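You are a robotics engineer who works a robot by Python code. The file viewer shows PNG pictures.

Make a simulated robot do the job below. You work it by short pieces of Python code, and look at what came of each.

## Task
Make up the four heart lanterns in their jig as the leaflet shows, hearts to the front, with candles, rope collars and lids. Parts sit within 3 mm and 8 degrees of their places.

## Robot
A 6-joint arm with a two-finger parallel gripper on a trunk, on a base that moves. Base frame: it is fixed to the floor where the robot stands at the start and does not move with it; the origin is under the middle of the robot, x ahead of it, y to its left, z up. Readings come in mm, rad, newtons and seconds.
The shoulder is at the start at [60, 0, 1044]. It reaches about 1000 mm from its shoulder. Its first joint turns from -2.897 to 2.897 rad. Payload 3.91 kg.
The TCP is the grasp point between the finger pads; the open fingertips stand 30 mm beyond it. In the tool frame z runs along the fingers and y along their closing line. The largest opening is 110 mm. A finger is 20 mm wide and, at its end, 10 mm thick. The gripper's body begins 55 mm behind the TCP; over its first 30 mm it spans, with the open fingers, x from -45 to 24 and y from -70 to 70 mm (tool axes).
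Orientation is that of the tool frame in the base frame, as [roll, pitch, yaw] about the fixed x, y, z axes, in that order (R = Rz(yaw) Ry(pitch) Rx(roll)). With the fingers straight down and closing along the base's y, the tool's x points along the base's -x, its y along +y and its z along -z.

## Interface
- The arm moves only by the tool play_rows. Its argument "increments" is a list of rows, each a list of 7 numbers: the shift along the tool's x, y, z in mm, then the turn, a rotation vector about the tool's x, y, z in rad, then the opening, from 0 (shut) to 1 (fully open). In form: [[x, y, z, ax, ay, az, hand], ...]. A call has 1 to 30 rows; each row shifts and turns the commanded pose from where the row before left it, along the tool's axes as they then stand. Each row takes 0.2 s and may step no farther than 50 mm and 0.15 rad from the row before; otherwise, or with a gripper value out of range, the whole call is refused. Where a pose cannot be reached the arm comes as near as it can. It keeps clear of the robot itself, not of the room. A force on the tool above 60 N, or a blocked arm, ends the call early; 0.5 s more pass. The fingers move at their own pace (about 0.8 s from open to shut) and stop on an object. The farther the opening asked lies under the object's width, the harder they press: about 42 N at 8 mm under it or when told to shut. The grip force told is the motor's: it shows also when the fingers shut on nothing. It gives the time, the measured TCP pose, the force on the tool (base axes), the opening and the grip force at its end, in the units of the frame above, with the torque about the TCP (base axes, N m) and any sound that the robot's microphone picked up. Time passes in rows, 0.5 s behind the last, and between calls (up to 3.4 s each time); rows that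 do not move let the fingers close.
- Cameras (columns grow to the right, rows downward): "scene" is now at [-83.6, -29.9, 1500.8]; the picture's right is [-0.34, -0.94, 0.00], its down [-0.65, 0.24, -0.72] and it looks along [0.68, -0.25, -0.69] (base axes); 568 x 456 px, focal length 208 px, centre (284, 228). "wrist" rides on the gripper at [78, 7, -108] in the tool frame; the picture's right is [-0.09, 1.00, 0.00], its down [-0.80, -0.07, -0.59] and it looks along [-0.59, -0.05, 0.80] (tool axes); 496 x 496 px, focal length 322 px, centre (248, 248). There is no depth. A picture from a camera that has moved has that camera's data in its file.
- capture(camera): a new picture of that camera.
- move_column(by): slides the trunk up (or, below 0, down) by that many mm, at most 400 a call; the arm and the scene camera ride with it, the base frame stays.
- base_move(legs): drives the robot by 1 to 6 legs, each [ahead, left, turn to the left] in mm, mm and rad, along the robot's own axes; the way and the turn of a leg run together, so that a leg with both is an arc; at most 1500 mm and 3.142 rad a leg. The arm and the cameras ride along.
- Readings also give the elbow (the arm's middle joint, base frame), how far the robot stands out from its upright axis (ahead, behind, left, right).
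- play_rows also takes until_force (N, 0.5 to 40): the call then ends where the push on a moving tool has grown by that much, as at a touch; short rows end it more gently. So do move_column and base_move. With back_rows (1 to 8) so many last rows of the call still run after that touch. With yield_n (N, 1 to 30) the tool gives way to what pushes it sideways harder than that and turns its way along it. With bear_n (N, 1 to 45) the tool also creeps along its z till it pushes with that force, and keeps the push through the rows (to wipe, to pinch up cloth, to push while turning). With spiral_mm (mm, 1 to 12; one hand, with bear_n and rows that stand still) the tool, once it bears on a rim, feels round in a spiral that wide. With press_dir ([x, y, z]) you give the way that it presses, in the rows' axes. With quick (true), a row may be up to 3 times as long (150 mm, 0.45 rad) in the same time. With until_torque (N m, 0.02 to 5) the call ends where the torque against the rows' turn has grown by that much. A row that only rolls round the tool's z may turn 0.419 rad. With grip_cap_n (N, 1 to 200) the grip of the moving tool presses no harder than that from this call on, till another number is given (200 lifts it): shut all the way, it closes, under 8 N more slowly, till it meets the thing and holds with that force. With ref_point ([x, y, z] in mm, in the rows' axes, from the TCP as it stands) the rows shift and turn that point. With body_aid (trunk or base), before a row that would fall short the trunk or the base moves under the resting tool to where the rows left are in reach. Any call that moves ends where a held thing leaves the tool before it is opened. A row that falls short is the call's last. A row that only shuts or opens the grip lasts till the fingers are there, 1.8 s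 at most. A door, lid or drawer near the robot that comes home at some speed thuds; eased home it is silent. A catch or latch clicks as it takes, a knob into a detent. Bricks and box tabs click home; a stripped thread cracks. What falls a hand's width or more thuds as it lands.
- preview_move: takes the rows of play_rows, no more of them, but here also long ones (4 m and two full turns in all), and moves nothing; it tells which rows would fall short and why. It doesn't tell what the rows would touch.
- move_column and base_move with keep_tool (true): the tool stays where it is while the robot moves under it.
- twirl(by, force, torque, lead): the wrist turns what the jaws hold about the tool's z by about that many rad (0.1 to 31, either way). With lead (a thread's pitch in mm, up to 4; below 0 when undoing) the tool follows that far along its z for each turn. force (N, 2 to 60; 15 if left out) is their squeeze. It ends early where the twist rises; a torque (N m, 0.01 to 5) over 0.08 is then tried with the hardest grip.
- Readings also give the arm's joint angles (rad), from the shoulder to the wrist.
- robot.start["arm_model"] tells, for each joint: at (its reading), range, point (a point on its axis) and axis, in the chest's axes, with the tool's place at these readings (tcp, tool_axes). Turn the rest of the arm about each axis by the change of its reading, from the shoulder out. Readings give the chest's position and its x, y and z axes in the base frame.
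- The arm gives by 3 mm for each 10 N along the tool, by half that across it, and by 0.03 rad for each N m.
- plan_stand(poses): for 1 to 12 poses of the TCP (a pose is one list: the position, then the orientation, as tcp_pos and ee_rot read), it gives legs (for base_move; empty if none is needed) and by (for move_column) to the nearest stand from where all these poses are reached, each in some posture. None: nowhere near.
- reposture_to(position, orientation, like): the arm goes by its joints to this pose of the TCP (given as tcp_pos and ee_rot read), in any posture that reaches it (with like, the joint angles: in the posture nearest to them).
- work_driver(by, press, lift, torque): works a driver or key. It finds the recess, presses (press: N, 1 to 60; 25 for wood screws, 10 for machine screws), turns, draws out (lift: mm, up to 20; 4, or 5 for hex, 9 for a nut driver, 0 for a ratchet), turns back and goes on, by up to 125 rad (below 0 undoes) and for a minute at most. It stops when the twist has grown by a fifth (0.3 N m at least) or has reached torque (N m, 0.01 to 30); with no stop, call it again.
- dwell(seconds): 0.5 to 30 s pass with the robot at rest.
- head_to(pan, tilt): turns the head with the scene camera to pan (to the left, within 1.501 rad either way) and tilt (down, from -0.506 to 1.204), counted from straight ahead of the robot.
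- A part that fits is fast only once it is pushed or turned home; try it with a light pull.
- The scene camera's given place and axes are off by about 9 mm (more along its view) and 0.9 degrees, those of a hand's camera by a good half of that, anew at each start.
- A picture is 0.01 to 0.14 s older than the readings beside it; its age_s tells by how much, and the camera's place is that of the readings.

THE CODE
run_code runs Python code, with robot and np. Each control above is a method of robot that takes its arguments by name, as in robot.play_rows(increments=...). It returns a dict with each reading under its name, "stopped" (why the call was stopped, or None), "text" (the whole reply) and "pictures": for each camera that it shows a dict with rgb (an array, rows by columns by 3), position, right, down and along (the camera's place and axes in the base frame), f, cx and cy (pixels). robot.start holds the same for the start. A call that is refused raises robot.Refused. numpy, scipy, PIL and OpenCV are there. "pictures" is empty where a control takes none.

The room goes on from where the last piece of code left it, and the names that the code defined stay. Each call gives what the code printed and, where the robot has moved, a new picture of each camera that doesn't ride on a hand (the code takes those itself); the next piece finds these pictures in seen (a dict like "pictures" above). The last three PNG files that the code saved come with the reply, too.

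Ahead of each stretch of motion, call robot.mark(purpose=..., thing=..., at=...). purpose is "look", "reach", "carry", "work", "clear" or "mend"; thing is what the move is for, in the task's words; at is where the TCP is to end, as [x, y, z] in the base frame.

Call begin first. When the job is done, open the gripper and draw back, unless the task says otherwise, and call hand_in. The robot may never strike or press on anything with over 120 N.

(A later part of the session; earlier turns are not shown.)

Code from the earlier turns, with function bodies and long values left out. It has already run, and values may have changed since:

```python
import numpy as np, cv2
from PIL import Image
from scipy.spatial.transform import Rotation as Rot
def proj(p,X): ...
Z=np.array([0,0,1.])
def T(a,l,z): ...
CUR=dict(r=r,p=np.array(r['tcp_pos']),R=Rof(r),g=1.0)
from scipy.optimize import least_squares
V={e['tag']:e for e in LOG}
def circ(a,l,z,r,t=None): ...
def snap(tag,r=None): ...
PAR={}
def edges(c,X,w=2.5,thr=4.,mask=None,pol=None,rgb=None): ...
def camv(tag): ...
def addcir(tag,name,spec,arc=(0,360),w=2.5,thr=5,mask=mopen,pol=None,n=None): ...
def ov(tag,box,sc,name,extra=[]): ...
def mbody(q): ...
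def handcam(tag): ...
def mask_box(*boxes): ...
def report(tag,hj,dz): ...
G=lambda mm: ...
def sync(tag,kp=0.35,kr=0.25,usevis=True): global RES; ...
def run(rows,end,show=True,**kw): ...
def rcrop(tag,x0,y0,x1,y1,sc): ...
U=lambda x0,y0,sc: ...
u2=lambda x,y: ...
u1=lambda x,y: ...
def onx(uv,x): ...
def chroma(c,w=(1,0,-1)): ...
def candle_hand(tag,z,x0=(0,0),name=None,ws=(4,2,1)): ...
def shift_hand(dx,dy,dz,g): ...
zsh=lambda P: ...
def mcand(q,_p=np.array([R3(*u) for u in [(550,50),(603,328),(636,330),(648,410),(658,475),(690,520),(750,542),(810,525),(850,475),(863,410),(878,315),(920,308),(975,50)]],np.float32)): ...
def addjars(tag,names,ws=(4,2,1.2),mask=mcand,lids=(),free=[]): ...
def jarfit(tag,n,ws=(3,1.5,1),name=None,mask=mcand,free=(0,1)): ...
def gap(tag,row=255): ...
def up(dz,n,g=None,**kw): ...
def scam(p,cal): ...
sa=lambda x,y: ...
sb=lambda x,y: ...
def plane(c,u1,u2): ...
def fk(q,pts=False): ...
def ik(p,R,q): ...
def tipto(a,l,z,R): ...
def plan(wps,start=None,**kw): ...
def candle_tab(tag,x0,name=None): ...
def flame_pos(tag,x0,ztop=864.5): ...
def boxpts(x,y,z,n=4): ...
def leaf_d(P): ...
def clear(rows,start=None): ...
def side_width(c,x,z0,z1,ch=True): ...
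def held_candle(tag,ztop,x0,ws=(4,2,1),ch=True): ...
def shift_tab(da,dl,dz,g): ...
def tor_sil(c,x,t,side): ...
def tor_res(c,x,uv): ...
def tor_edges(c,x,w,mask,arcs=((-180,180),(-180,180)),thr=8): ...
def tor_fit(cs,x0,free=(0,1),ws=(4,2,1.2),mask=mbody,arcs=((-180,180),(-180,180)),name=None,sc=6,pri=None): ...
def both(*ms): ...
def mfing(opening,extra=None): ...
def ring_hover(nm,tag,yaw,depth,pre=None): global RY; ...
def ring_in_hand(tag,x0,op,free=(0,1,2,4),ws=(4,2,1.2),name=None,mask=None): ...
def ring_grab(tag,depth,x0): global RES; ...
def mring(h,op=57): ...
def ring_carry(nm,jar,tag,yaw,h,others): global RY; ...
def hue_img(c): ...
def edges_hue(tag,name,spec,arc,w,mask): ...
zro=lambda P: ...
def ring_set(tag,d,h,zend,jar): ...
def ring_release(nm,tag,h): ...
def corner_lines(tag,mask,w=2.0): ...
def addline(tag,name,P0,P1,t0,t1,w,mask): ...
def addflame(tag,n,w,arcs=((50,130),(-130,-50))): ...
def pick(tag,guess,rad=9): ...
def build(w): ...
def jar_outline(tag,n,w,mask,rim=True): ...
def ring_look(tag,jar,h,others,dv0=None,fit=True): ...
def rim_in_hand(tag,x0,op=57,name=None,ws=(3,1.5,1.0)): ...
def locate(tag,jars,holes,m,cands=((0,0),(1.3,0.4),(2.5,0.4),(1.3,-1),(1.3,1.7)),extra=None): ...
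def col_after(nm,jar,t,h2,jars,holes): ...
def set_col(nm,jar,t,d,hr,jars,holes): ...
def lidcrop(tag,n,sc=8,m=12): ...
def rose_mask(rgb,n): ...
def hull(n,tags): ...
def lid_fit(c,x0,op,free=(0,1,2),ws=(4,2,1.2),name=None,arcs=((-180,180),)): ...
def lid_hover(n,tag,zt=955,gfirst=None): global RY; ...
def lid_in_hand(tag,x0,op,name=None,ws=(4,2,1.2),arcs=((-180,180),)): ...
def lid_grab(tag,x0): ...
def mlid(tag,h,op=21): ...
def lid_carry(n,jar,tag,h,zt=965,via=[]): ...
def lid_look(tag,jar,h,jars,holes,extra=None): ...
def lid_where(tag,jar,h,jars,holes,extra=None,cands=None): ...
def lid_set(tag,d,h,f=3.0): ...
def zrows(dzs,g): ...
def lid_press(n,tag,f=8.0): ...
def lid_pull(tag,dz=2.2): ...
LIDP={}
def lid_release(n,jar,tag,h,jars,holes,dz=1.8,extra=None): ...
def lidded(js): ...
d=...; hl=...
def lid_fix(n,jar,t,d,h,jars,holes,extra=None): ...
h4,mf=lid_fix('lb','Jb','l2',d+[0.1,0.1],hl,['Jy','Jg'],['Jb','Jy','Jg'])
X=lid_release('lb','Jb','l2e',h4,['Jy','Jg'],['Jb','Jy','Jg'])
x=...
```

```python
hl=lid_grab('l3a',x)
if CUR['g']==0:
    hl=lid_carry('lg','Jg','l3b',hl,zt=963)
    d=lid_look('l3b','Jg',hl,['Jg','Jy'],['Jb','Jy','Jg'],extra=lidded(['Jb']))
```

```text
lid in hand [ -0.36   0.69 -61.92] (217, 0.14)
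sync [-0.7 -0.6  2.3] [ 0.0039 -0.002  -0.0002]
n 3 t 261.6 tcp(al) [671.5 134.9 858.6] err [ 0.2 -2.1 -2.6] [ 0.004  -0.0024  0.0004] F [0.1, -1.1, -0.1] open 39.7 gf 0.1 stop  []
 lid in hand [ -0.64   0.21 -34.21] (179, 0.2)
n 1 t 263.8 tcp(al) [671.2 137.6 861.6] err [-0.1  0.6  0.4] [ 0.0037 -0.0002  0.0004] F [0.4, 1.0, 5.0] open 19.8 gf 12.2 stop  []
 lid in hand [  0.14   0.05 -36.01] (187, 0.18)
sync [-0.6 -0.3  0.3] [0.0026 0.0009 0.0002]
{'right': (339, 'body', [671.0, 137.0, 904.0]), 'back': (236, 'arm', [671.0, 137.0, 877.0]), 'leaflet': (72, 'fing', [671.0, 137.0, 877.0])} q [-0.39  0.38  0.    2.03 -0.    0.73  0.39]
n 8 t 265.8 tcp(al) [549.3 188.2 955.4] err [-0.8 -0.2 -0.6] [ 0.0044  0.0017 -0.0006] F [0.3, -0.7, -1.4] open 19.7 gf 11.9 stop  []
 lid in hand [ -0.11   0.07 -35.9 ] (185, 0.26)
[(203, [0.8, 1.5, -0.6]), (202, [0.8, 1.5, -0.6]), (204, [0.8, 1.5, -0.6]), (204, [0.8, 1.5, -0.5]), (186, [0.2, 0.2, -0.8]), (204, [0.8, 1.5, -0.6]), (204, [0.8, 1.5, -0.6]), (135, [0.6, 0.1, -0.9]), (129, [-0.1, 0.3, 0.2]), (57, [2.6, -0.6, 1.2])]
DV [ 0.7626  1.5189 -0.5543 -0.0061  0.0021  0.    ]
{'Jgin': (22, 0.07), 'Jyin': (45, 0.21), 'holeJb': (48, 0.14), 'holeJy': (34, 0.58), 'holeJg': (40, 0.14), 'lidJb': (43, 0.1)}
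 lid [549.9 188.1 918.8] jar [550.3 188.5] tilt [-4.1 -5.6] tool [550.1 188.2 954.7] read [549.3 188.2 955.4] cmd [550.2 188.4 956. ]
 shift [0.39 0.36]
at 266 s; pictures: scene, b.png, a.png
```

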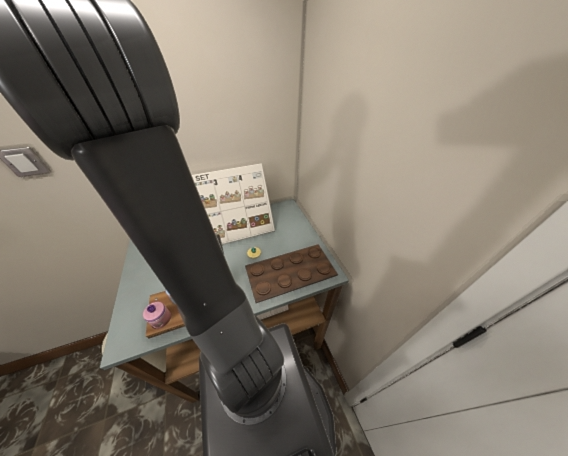

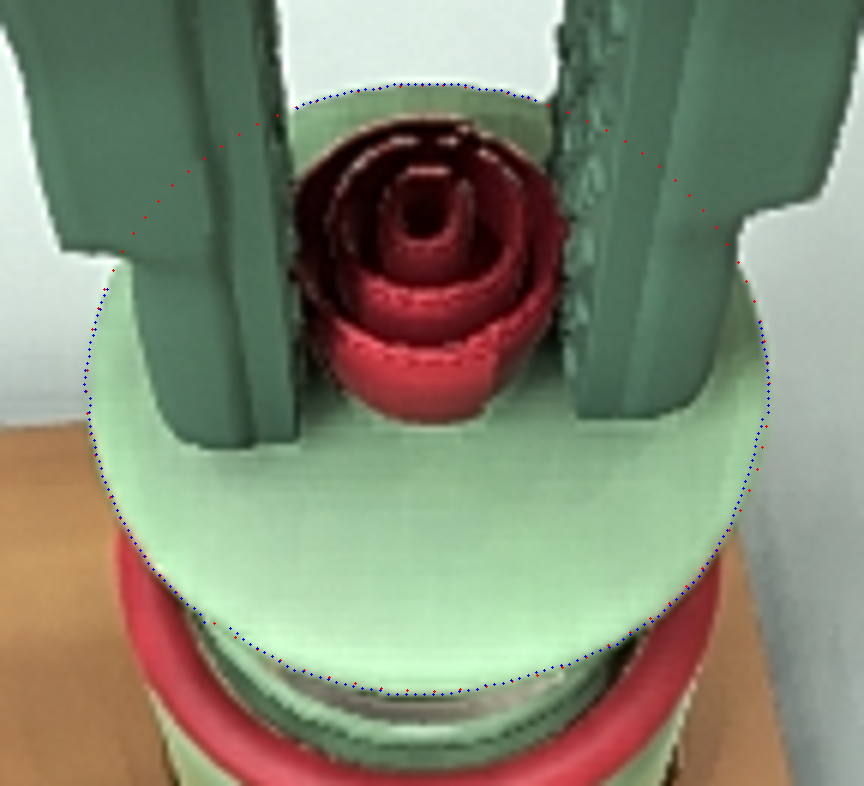

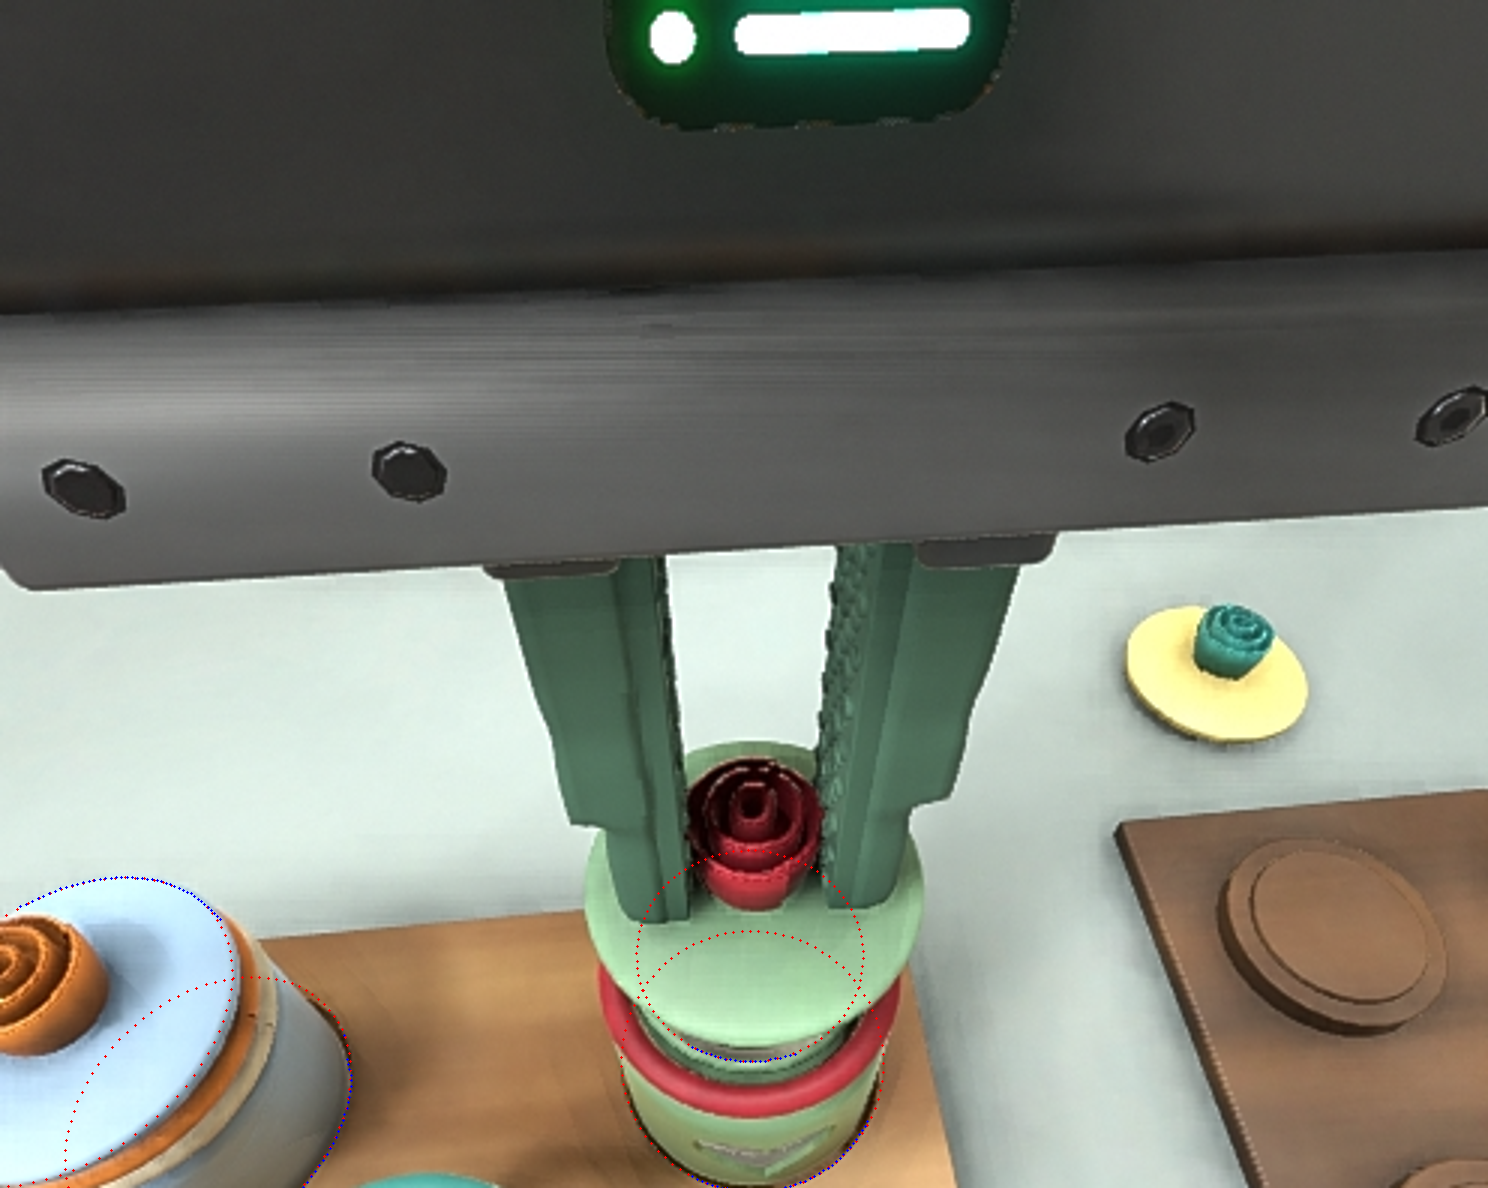

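```python
h4,mf=lid_fix('lg','Jg','l3',d+[0.1,-0.1],hl,['Jy'],['Jb','Jy','Jg'],extra=lidded(['Jb'])); print(mf)
```

```text
sync [-0.  -0.2 -1.3] [-0.004   0.0057 -0.001 ]
n 11 t 267.9 tcp(al) [550.4 189.5 934.1] err [-0.2  0.9 13.2] [ 0.0063  0.001  -0.0006] F [0.4, -0.9, 0.1] open 19.8 gf 12.6 stop stopped in row 8: the force on the tool changed by as much as was asked; the commanded pos []
 lid in hand [ -0.23   0.06 -34.99] (187, 0.31)
[(160, [2.1, 0.8, -0.4]), (164, [2.3, 0.9, -0.2]), (163, [2.2, 0.9, -0.2]), (60, [-0.4, 0.5, 0.3]), (75, [0.9, -0.5, 1.7]), (161, [2.3, 0.9, -0.2]), (67, [-0.7, 0.6, 1.6]), (158, [1.7, -0.3, -0.8]), (55, [-0.6, -1.1, -0.7]), (164, [2.3, 0.9, -0.2])]
DV [ 2.2503e+00  9.4930e-01 -1.6430e-01 -5.8000e-03  2.4000e-03 -1.1000e-03]
 lid [551.8 188.8 898.8] off [1.5 0.3] z by reading 899.1
NOT PRESSED
None
at 268 s; pictures: scene, b.png, a.png
```

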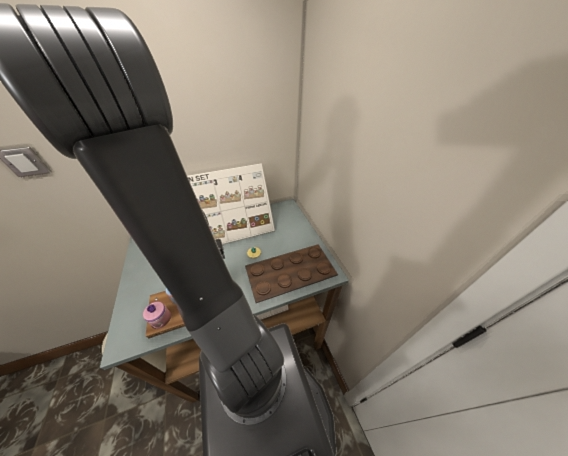

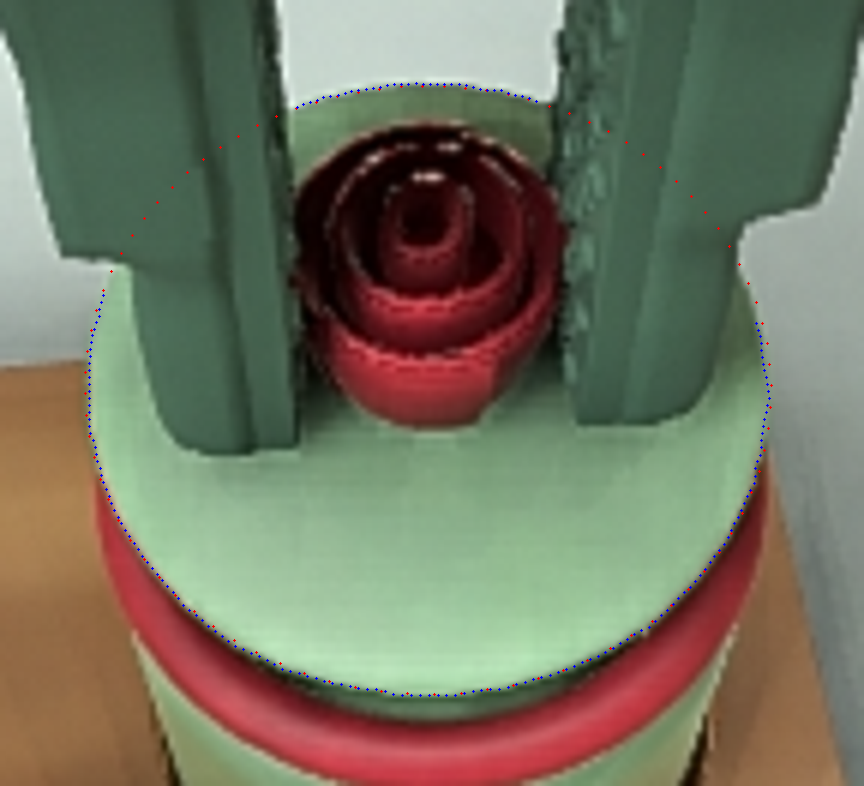

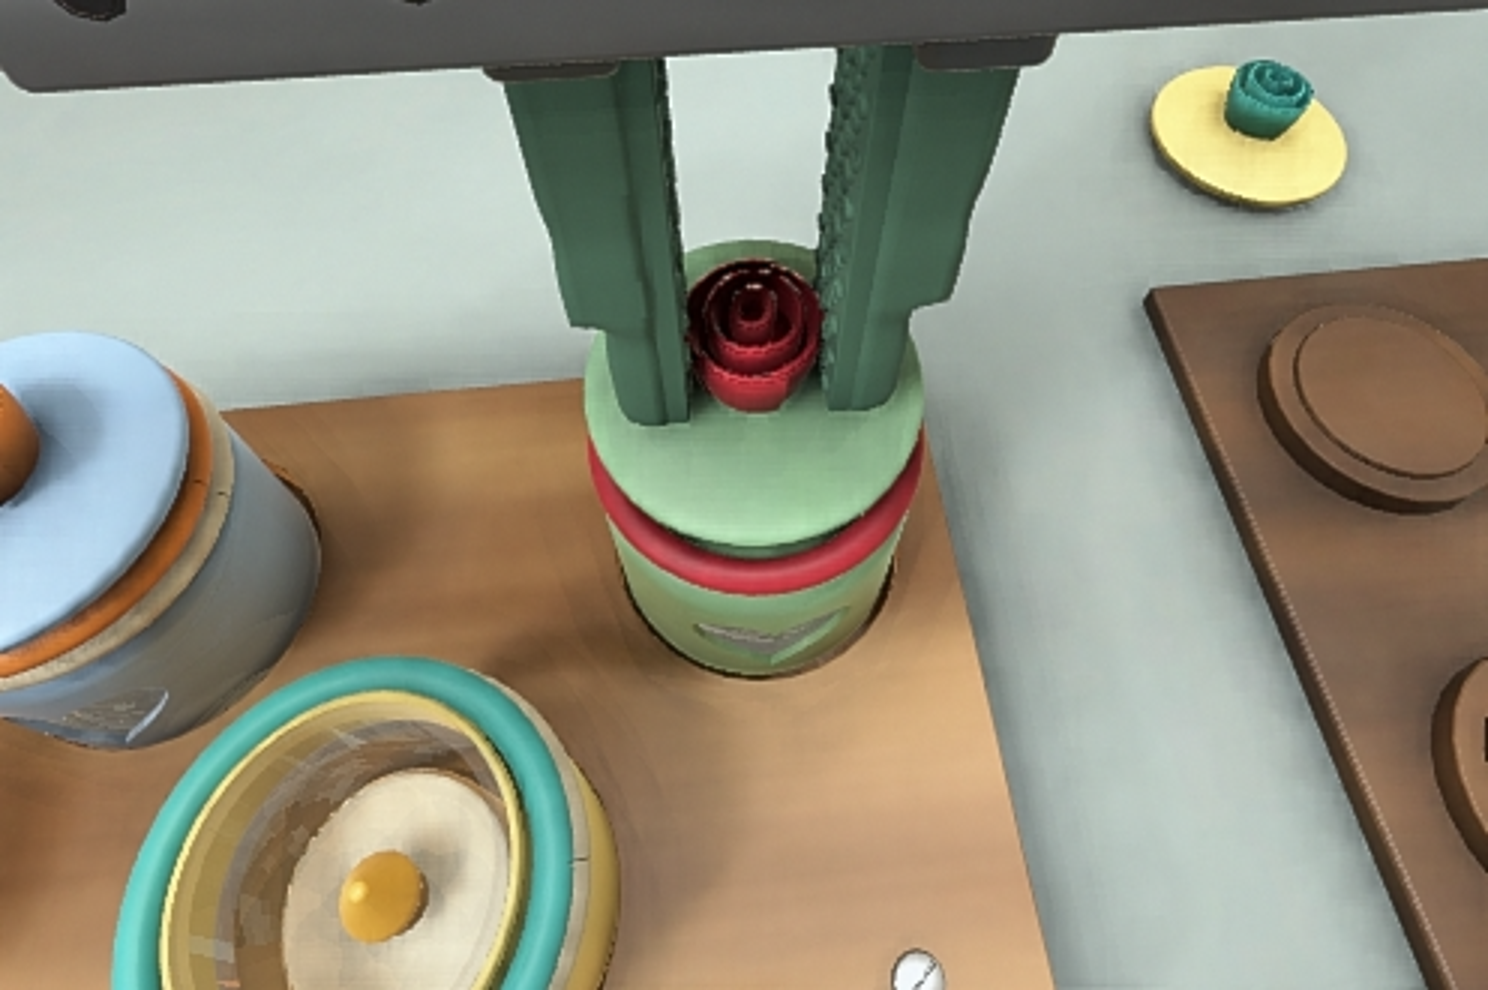

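```python
def lid_tilt(tag,h,op=21):
    c=handcam(tag); x=np.array([*h[:3],0,0.]); m=mfing(op)
    def curve(x,t): 
        Rm=Rot.from_rotvec([x[3],x[4],0]).as_matrix(); return np.stack([27.5*np.cos(t),27.5*np.sin(t),0*t],1)@Rm.T+x[:3]
    t=np.linspace(0,2*np.pi,300)
    for w in (2,1.2):
        uv=edges(c,curve(x,t),w,5,m)
        def f(y):
            Rm=Rot.from_rotvec([y[3],y[4],0]).as_matrix(); n=Rm[:,2]
            ray=c['along']+np.outer((uv[:,0]-c['cx'])/c['f'],c['right'])+np.outer((uv[:,1]-c['cy'])/c['f'],c['down'])
            s=((y[:3]-c['position'])@n)/(ray@n); P=c['position']+ray*s[:,None]
            return np.linalg.norm(P-y[:3],axis=1)-27.5
        s=least_squares(f,x,loss='cauchy',f_scale=0.2,x_scale=[1,1,1,.03,.03]); x=s.x
    return x.round(3),round(float(np.median(abs(s.fun))),3)
for t in ('l1b','l1d','l2b','l2d','l3a','l3a2','l3a3','l3b','l3b2'):
    op={'l3a':40,'l3a2':40}.get(t,21); h0={'l3a':(-.4,.7,-61.9),'l3a2':(-.6,.2,-34.2),'l1b':(.6,.2,-37.6),'l1d':(.6,.2,-37.6),'l2b':(1.1,.1,-36.4),'l2d':(1.1,.1,-36.4)}.get(t,(0,0,-35.5))
    print(t,lid_tilt(t,h0,op))
ims=[Image.fromarray(V[t]['p']['rgb'][190:310,180:310]).resize((650,600),Image.BICUBIC).rotate(180) for t in ('l3b','l3b2')]
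o=Image.new('RGB',(1300,600)); o.paste(ims[0],(0,0)); o.paste(ims[1],(650,0)); o.save('a.png')
ov('l3b2',(0,0,496,330),3,'b.png',extra=[circ(PAR['Jg_a'],PAR['Jg_l'],PAR['zr2'],22.1)])
```

```text
l1b (array([ 7.8600e-01,  1.9600e-01, -3.8114e+01, -5.0000e-03, -1.7000e-02]), 0.061)
l1d (array([ 6.0400e-01,  6.2000e-02, -3.7654e+01, -8.0000e-03, -3.0000e-03]), 0.042)
l2b (array([ 1.2710e+00,  1.2900e-01, -3.7047e+01, -8.0000e-03, -1.6000e-02]), 0.074)
l2d (array([ 1.0880e+00,  2.3000e-02, -3.6406e+01, -3.0000e-03, -1.0000e-03]), 0.056)
l3a (array([-2.9900e-01,  7.2600e-01, -6.2087e+01, -1.4000e-02, -2.0000e-03]), 0.05)
l3a2 (array([-1.8800e-01,  7.6000e-02, -3.5339e+01, -3.0000e-02, -1.3000e-02]), 0.061)
l3a3 (array([ 2.8500e-01,  3.7000e-02, -3.6345e+01, -1.9000e-02, -1.0000e-02]), 0.044)
l3b (array([ 1.5500e-01,  7.4000e-02, -3.6579e+01, -5.0000e-03, -1.8000e-02]), 0.083)
l3b2 (array([ 3.5100e-01,  5.2000e-02, -3.6299e+01, -3.0000e-03, -3.1000e-02]), 0.063)
at 268 s; pictures: a.png, b.png
```

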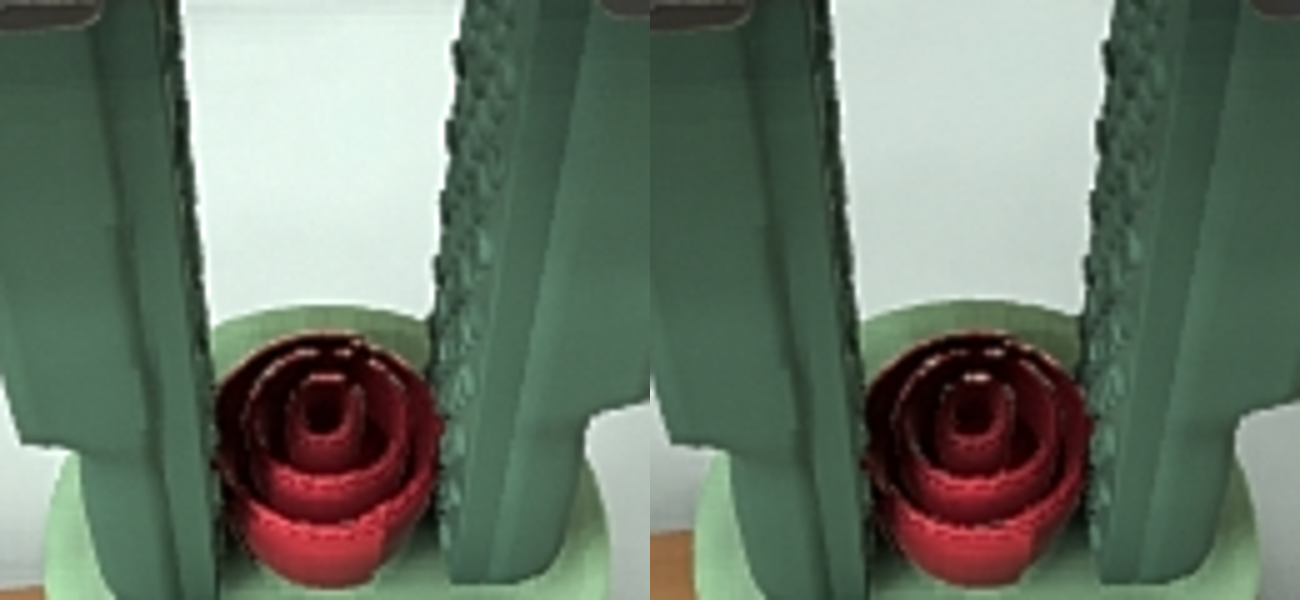

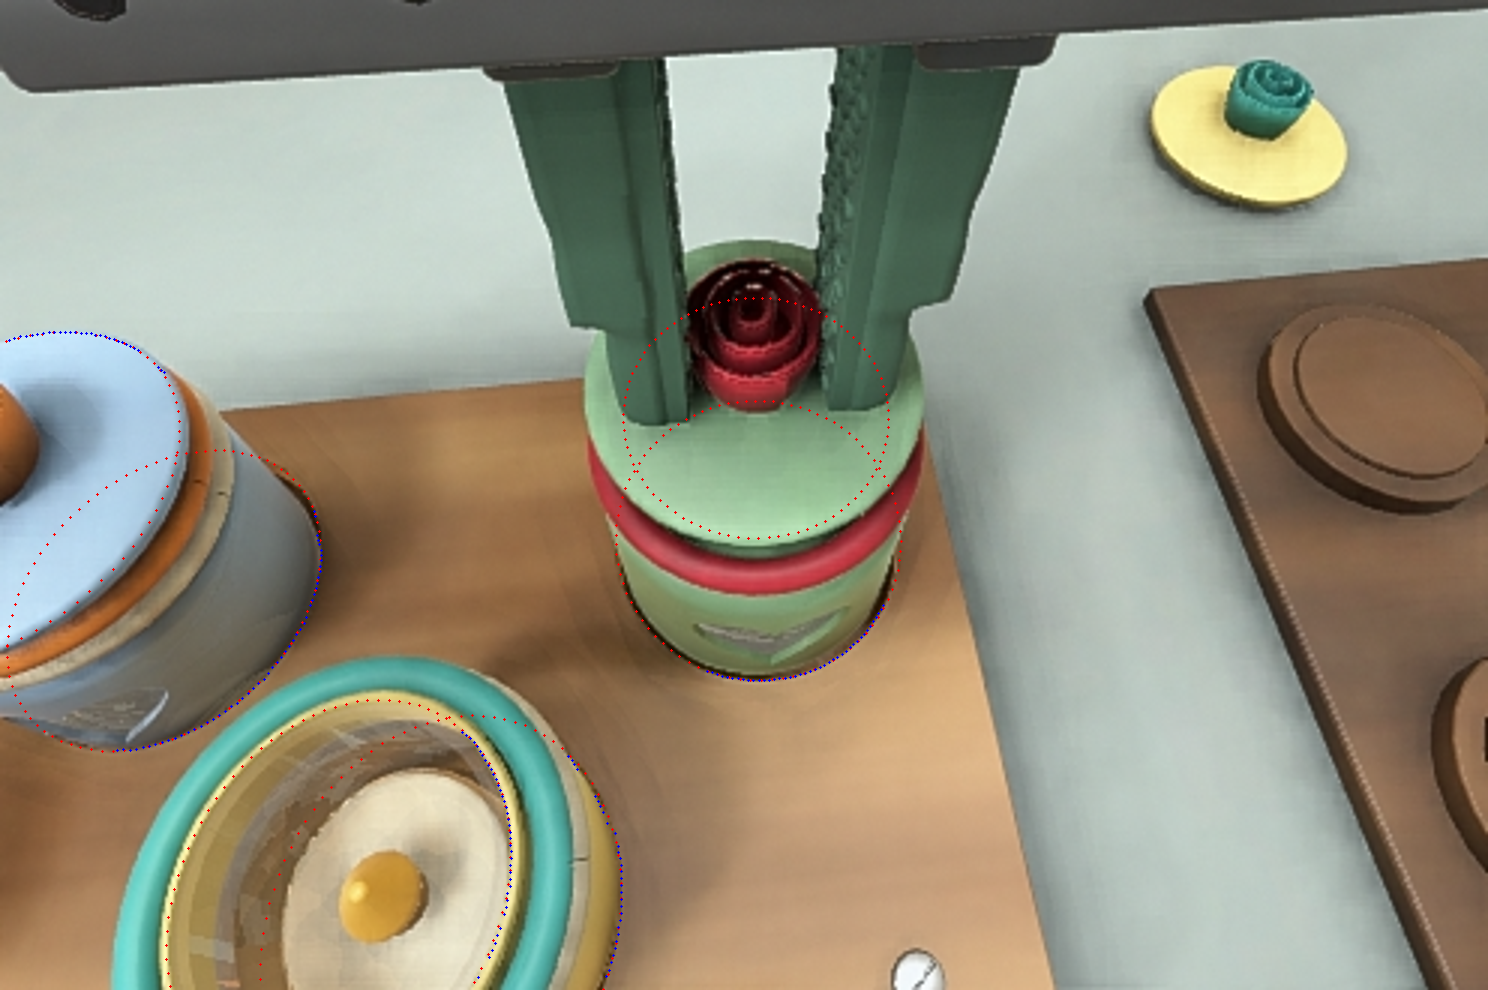

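```python
robot.mark(purpose='mend',thing='green lid',at=list(map(float,CUR['p']+T(-1.7,-0.2,-5))))
r0,e0=shift_tab(-1.7,-0.2,0.8,0)
rows=[r0]+zrows([-1.0,-1.5,-2,-2,-2,-2,-2],0)
r=run(rows,(e0[0]-12.5*Z,CUR['R'],0),until_force=3.0); snap('l3b3'); snapd='snap' in r['text']
h2,X=lid_where('l3b3','Jg',hl,['Jy'],['Jb','Jy','Jg'],lidded(['Jb'])); print(snapd,lid_tilt('l3b3',h2))
```

```text
n 8 t 269.6 tcp(al) [548.8 187.5 931. ] err [-0.1 -0.8  8.6] [ 0.005   0.0036 -0.0006] F [0.1, 1.1, -0.4] open 19.7 gf 12.3 stop stopped in row 6: the force on the tool changed by as much as was asked; the commanded pos ['heard: snap']
 lid in hand [ -0.28   0.12 -35.62] (185, 0.24)
[(182, [1.3, 0.7, 0.1]), (181, [1.3, 0.6, 0.1]), (170, [1.3, 0.6, 0.1]), (129, [0.5, -0.0, -0.3]), (158, [0.4, -0.5, -0.3]), (172, [1.3, 0.6, 0.1]), (100, [0.6, 0.7, 0.5]), (159, [0.8, -0.7, -0.8]), (95, [-0.1, -0.7, 1.3]), (185, [1.3, 0.7, 0.1])]
DV [ 1.2842  0.6498  0.0992 -0.006   0.0027  0.    ]
 lid [549.4 188.4 894.8] off [-0.9 -0.1] z by reading 895.4
True (array([ 1.4500e-01,  1.0200e-01, -3.6641e+01, -1.0000e-03, -2.6000e-02]), 0.058)
at 270 s; pictures: scene, b.png, a.png
```

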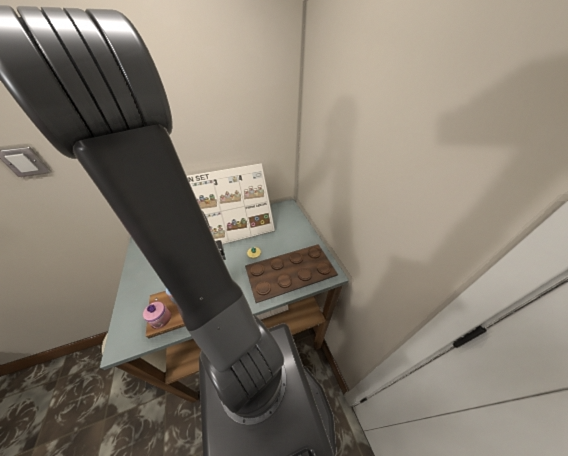

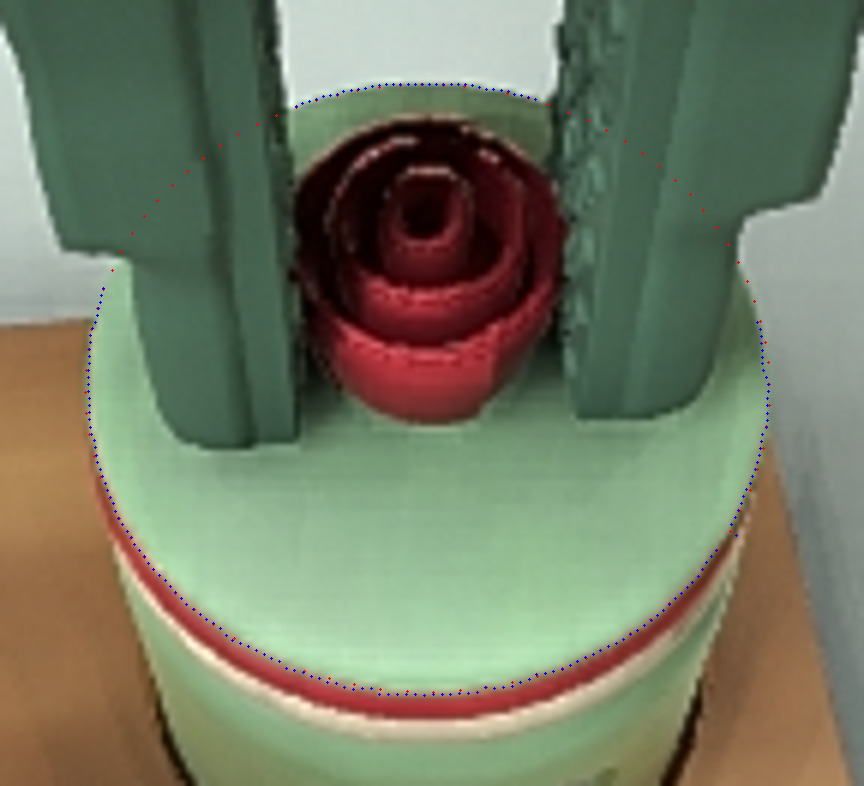

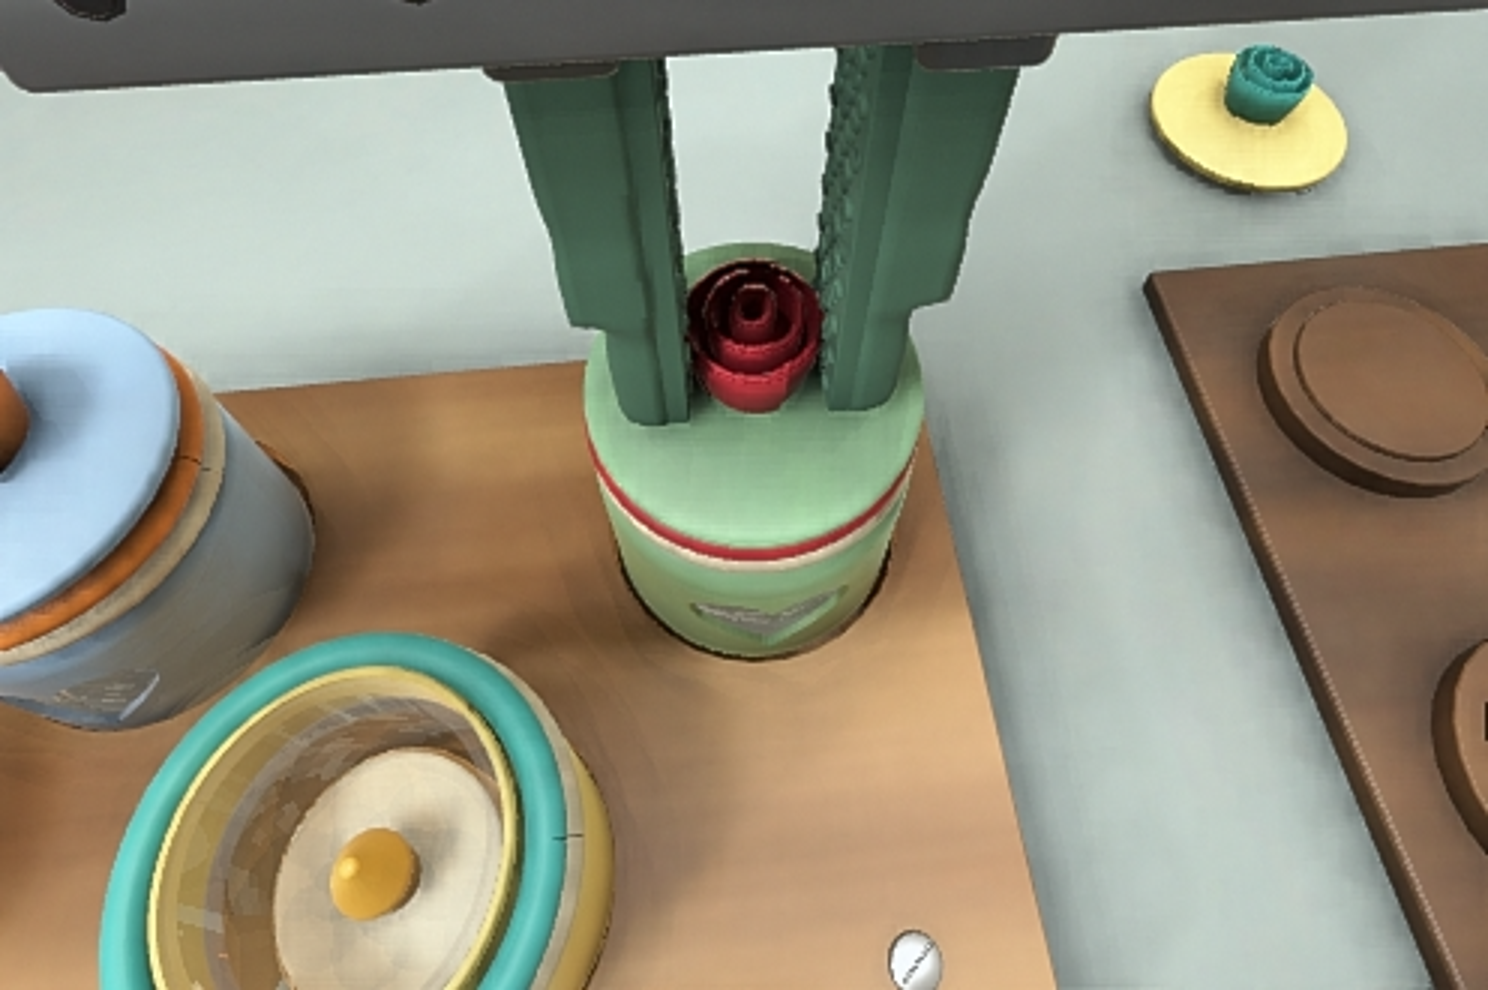

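```python
ex=lidded(['Jb'])
r=lid_press('lg','l3c'); h2,X=lid_where('l3c','Jg',h2,['Jy'],['Jb','Jy','Jg'],ex); print(lid_tilt('l3c',h2))
r=lid_pull('l3d'); h4,X=lid_where('l3d','Jg',h2,['Jy'],['Jb','Jy','Jg'],ex); print(lid_tilt('l3d',h4))
```

```text
n 6 t 270.9 tcp(al) [548.9 188.  930.9] err [-0.  -0.4  7.1] [ 0.0044  0.0017 -0.0006] F [-0.6, 0.1, 2.1] open 19.7 gf 11.8 stop stopped in row 4: the force on the tool changed by as much as was asked; the commanded pos []
['contact_force: [-0.6, 0.1, 2.1]', 'gripper_force: 11.8', "stopped in row 4: the force on the tool changed by as much as was asked; the commanded pose now lies on the row's line, as far along as the tool got"]
 lid in hand [ -0.28   0.1  -35.68] (184, 0.21)
[(174, [1.3, 0.5, 0.1]), (174, [1.3, 0.5, 0.1]), (173, [1.3, 0.4, -0.1]), (148, [1.0, 0.2, -0.3]), (164, [0.3, -0.6, -0.1]), (175, [1.3, 0.4, -0.0]), (83, [-0.3, 0.8, 1.5]), (167, [0.8, -0.8, -0.6]), (99, [-0.1, -0.9, 1.3]), (174, [1.3, 0.5, 0.1])]
DV [ 1.2793e+00  4.5490e-01  4.9500e-02 -5.5000e-03  2.7000e-03 -2.0000e-04]
 lid [549.5 188.6 894.5] off [-0.8  0.1] z by reading 895.2
(array([ 7.2000e-02,  8.2000e-02, -3.6534e+01, -1.0000e-03, -2.1000e-02]), 0.06)
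n 5 t 272.0 tcp(al) [549.6 187.8 933.2] err [ 0.7 -0.6  0.1] [ 0.0063  0.001  -0.0006] F [-0.3, 0.3, -1.6] open 19.7 gf 12.2 stop  []
['mean force: [-0.14, -0.07, -1.42]']
 lid in hand [ -0.26   0.1  -35.75] (184, 0.21)
[(186, [1.2, -0.1, -0.1]), (187, [1.2, -0.1, -0.1]), (73, [0.1, 1.5, 0.4]), (106, [-0.3, -0.9, -0.2]), (164, [0.2, -1.1, -0.2]), (83, [1.7, 2.7, -1.6]), (85, [-1.2, 0.1, 2.0]), (153, [0.7, -1.4, -0.9]), (91, [-0.1, -1.5, 1.2]), (186, [1.2, -0.1, -0.1])]
DV [ 1.2484e+00 -7.9100e-02 -6.7100e-02 -5.7000e-03  3.4000e-03 -5.0000e-04]
 lid [549.5 188.1 896.6] off [-0.8 -0.4] z by reading 897.5
(array([ 9.5000e-02,  8.4000e-02, -3.6602e+01, -4.0000e-03, -2.2000e-02]), 0.053)
at 272 s; pictures: scene, b.png, a.png
```

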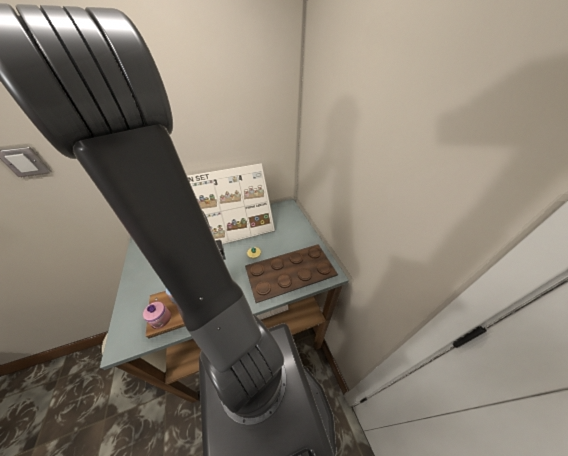

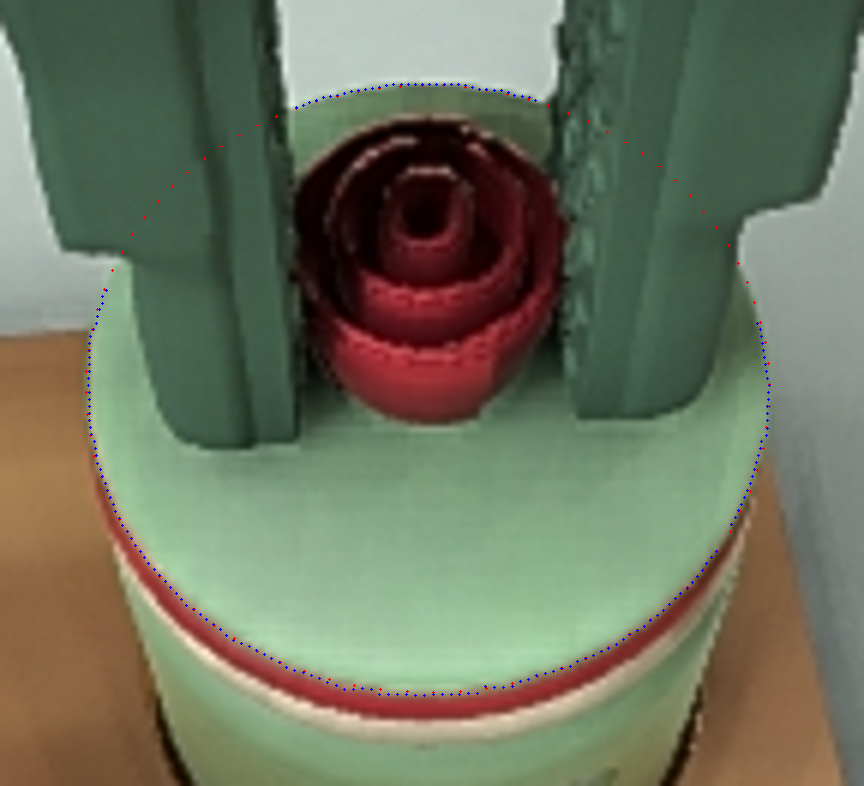

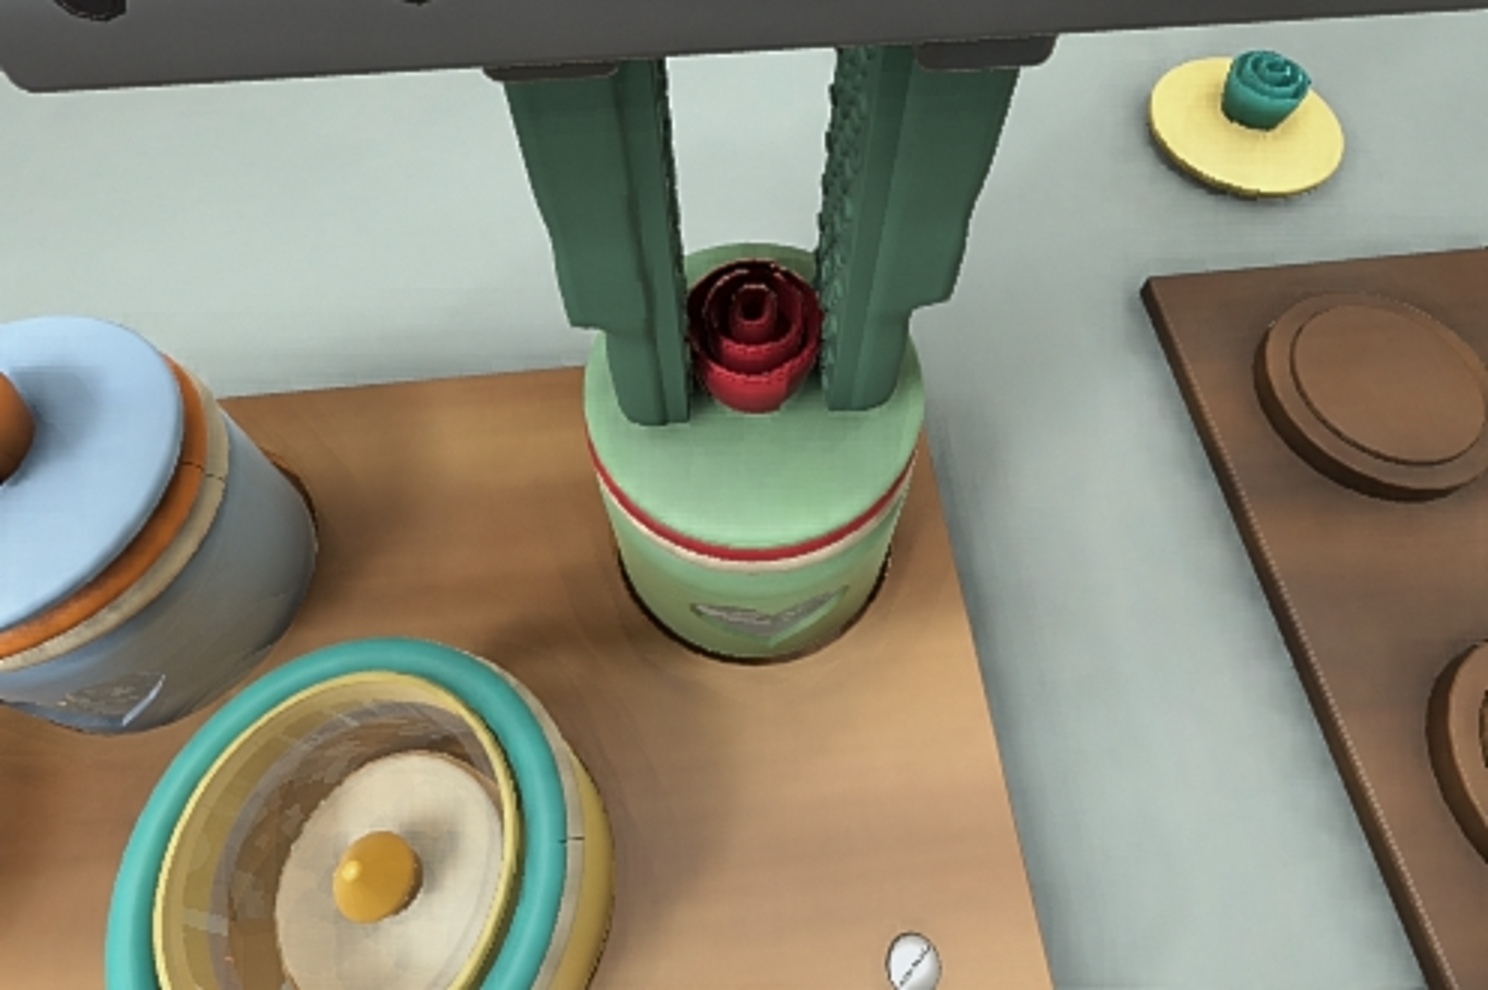

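```python
X=lid_release('lg','Jg','l3e',h4,['Jy'],['Jb','Jy','Jg'],dz=2.4,extra=ex)
print(lid_tilt('l3e',h4,40))
def col_near(tag,jar,x0,z=885.0,name=None,arc=(-75,75),ws=(3,1.5,1.0),op=40):
    c=camv(tag); L_=LIDP[jar]
    poly=cv2.convexHull(proj(c,np.concatenate([circ(*L_,27.5),circ(L_[0],L_[1],L_[2]-2,27.5)])).astype(np.float32)); mf=mfing(op)
    m=lambda q: mf(q) or cv2.pointPolygonTest(poly,(float(q[0]),float(q[1])),True)>-1.5
    f=tor_fit(c,(*x0,z,26,2.75),free=(0,1),ws=ws,mask=m,arcs=(arc,(-1,1)),name=name); return f[0][:3].round(1),(f[0][:2]-L_[:2]).round(1),f[1:]
print('red',col_near('l3e','Jg',LIDP['Jg'][:2]+[1.3,0],name='a.png',ws=(1.5,1.0)))
print('orange',col_near('l2e','Jb',LIDP['Jb'][:2],ws=(1.5,1.0)))
print('purple',col_near('l1e','Jp',LIDP['Jp'][:2],ws=(1.5,1.0)))
```

```text
n 3 t 273.1 tcp(al) [548.5 188.1 930.5] err [-0.5 -0.3 -0.2] [-0.0017 -0.0068  0.0004] F [-0.6, -0.1, -0.1] open 39.9 gf 0.0 stop  []
 lid in hand [-1.000e-02  1.000e-01 -3.568e+01] (174, 0.11)
[(182, [1.2, 1.0, -0.6]), (181, [1.2, 1.0, -0.6]), (170, [1.2, 1.0, -0.5]), (120, [0.1, 0.0, -1.3]), (147, [0.6, -0.2, -1.1]), (177, [1.2, 1.0, -0.6]), (163, [1.0, 1.0, -0.4]), (140, [0.7, -0.2, -1.2]), (95, [-0.1, -0.2, 0.5]), (135, [1.0, 0.5, 0.0])]
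DV [ 1.2367e+00  9.7590e-01 -5.6020e-01 -4.6000e-03  3.1000e-03  1.1000e-03]
 lid [549.3 188.1 894.4] off jar [-1.  -0.4] off hole [0.1 0.5]
sync [ 0.3 -0.1 -0.7] [-0.0067  0.0005 -0.0006]
(array([ 3.0300e-01,  9.0000e-02, -3.6384e+01, -2.0000e-03, -1.3000e-02]), 0.059)
red (array([551.6, 188.1, 885. ]), array([ 2.3, -0. ]), (38, 0.07))
orange (array([546.8, 308.2, 885. ]), array([ 1. , -0.2]), (45, 0.09))
purple (array([486.4, 365.7, 885. ]), array([ 0.5, -0.4]), (46, 0.1))
at 273 s; pictures: scene, b.png, c.png, a.png
```

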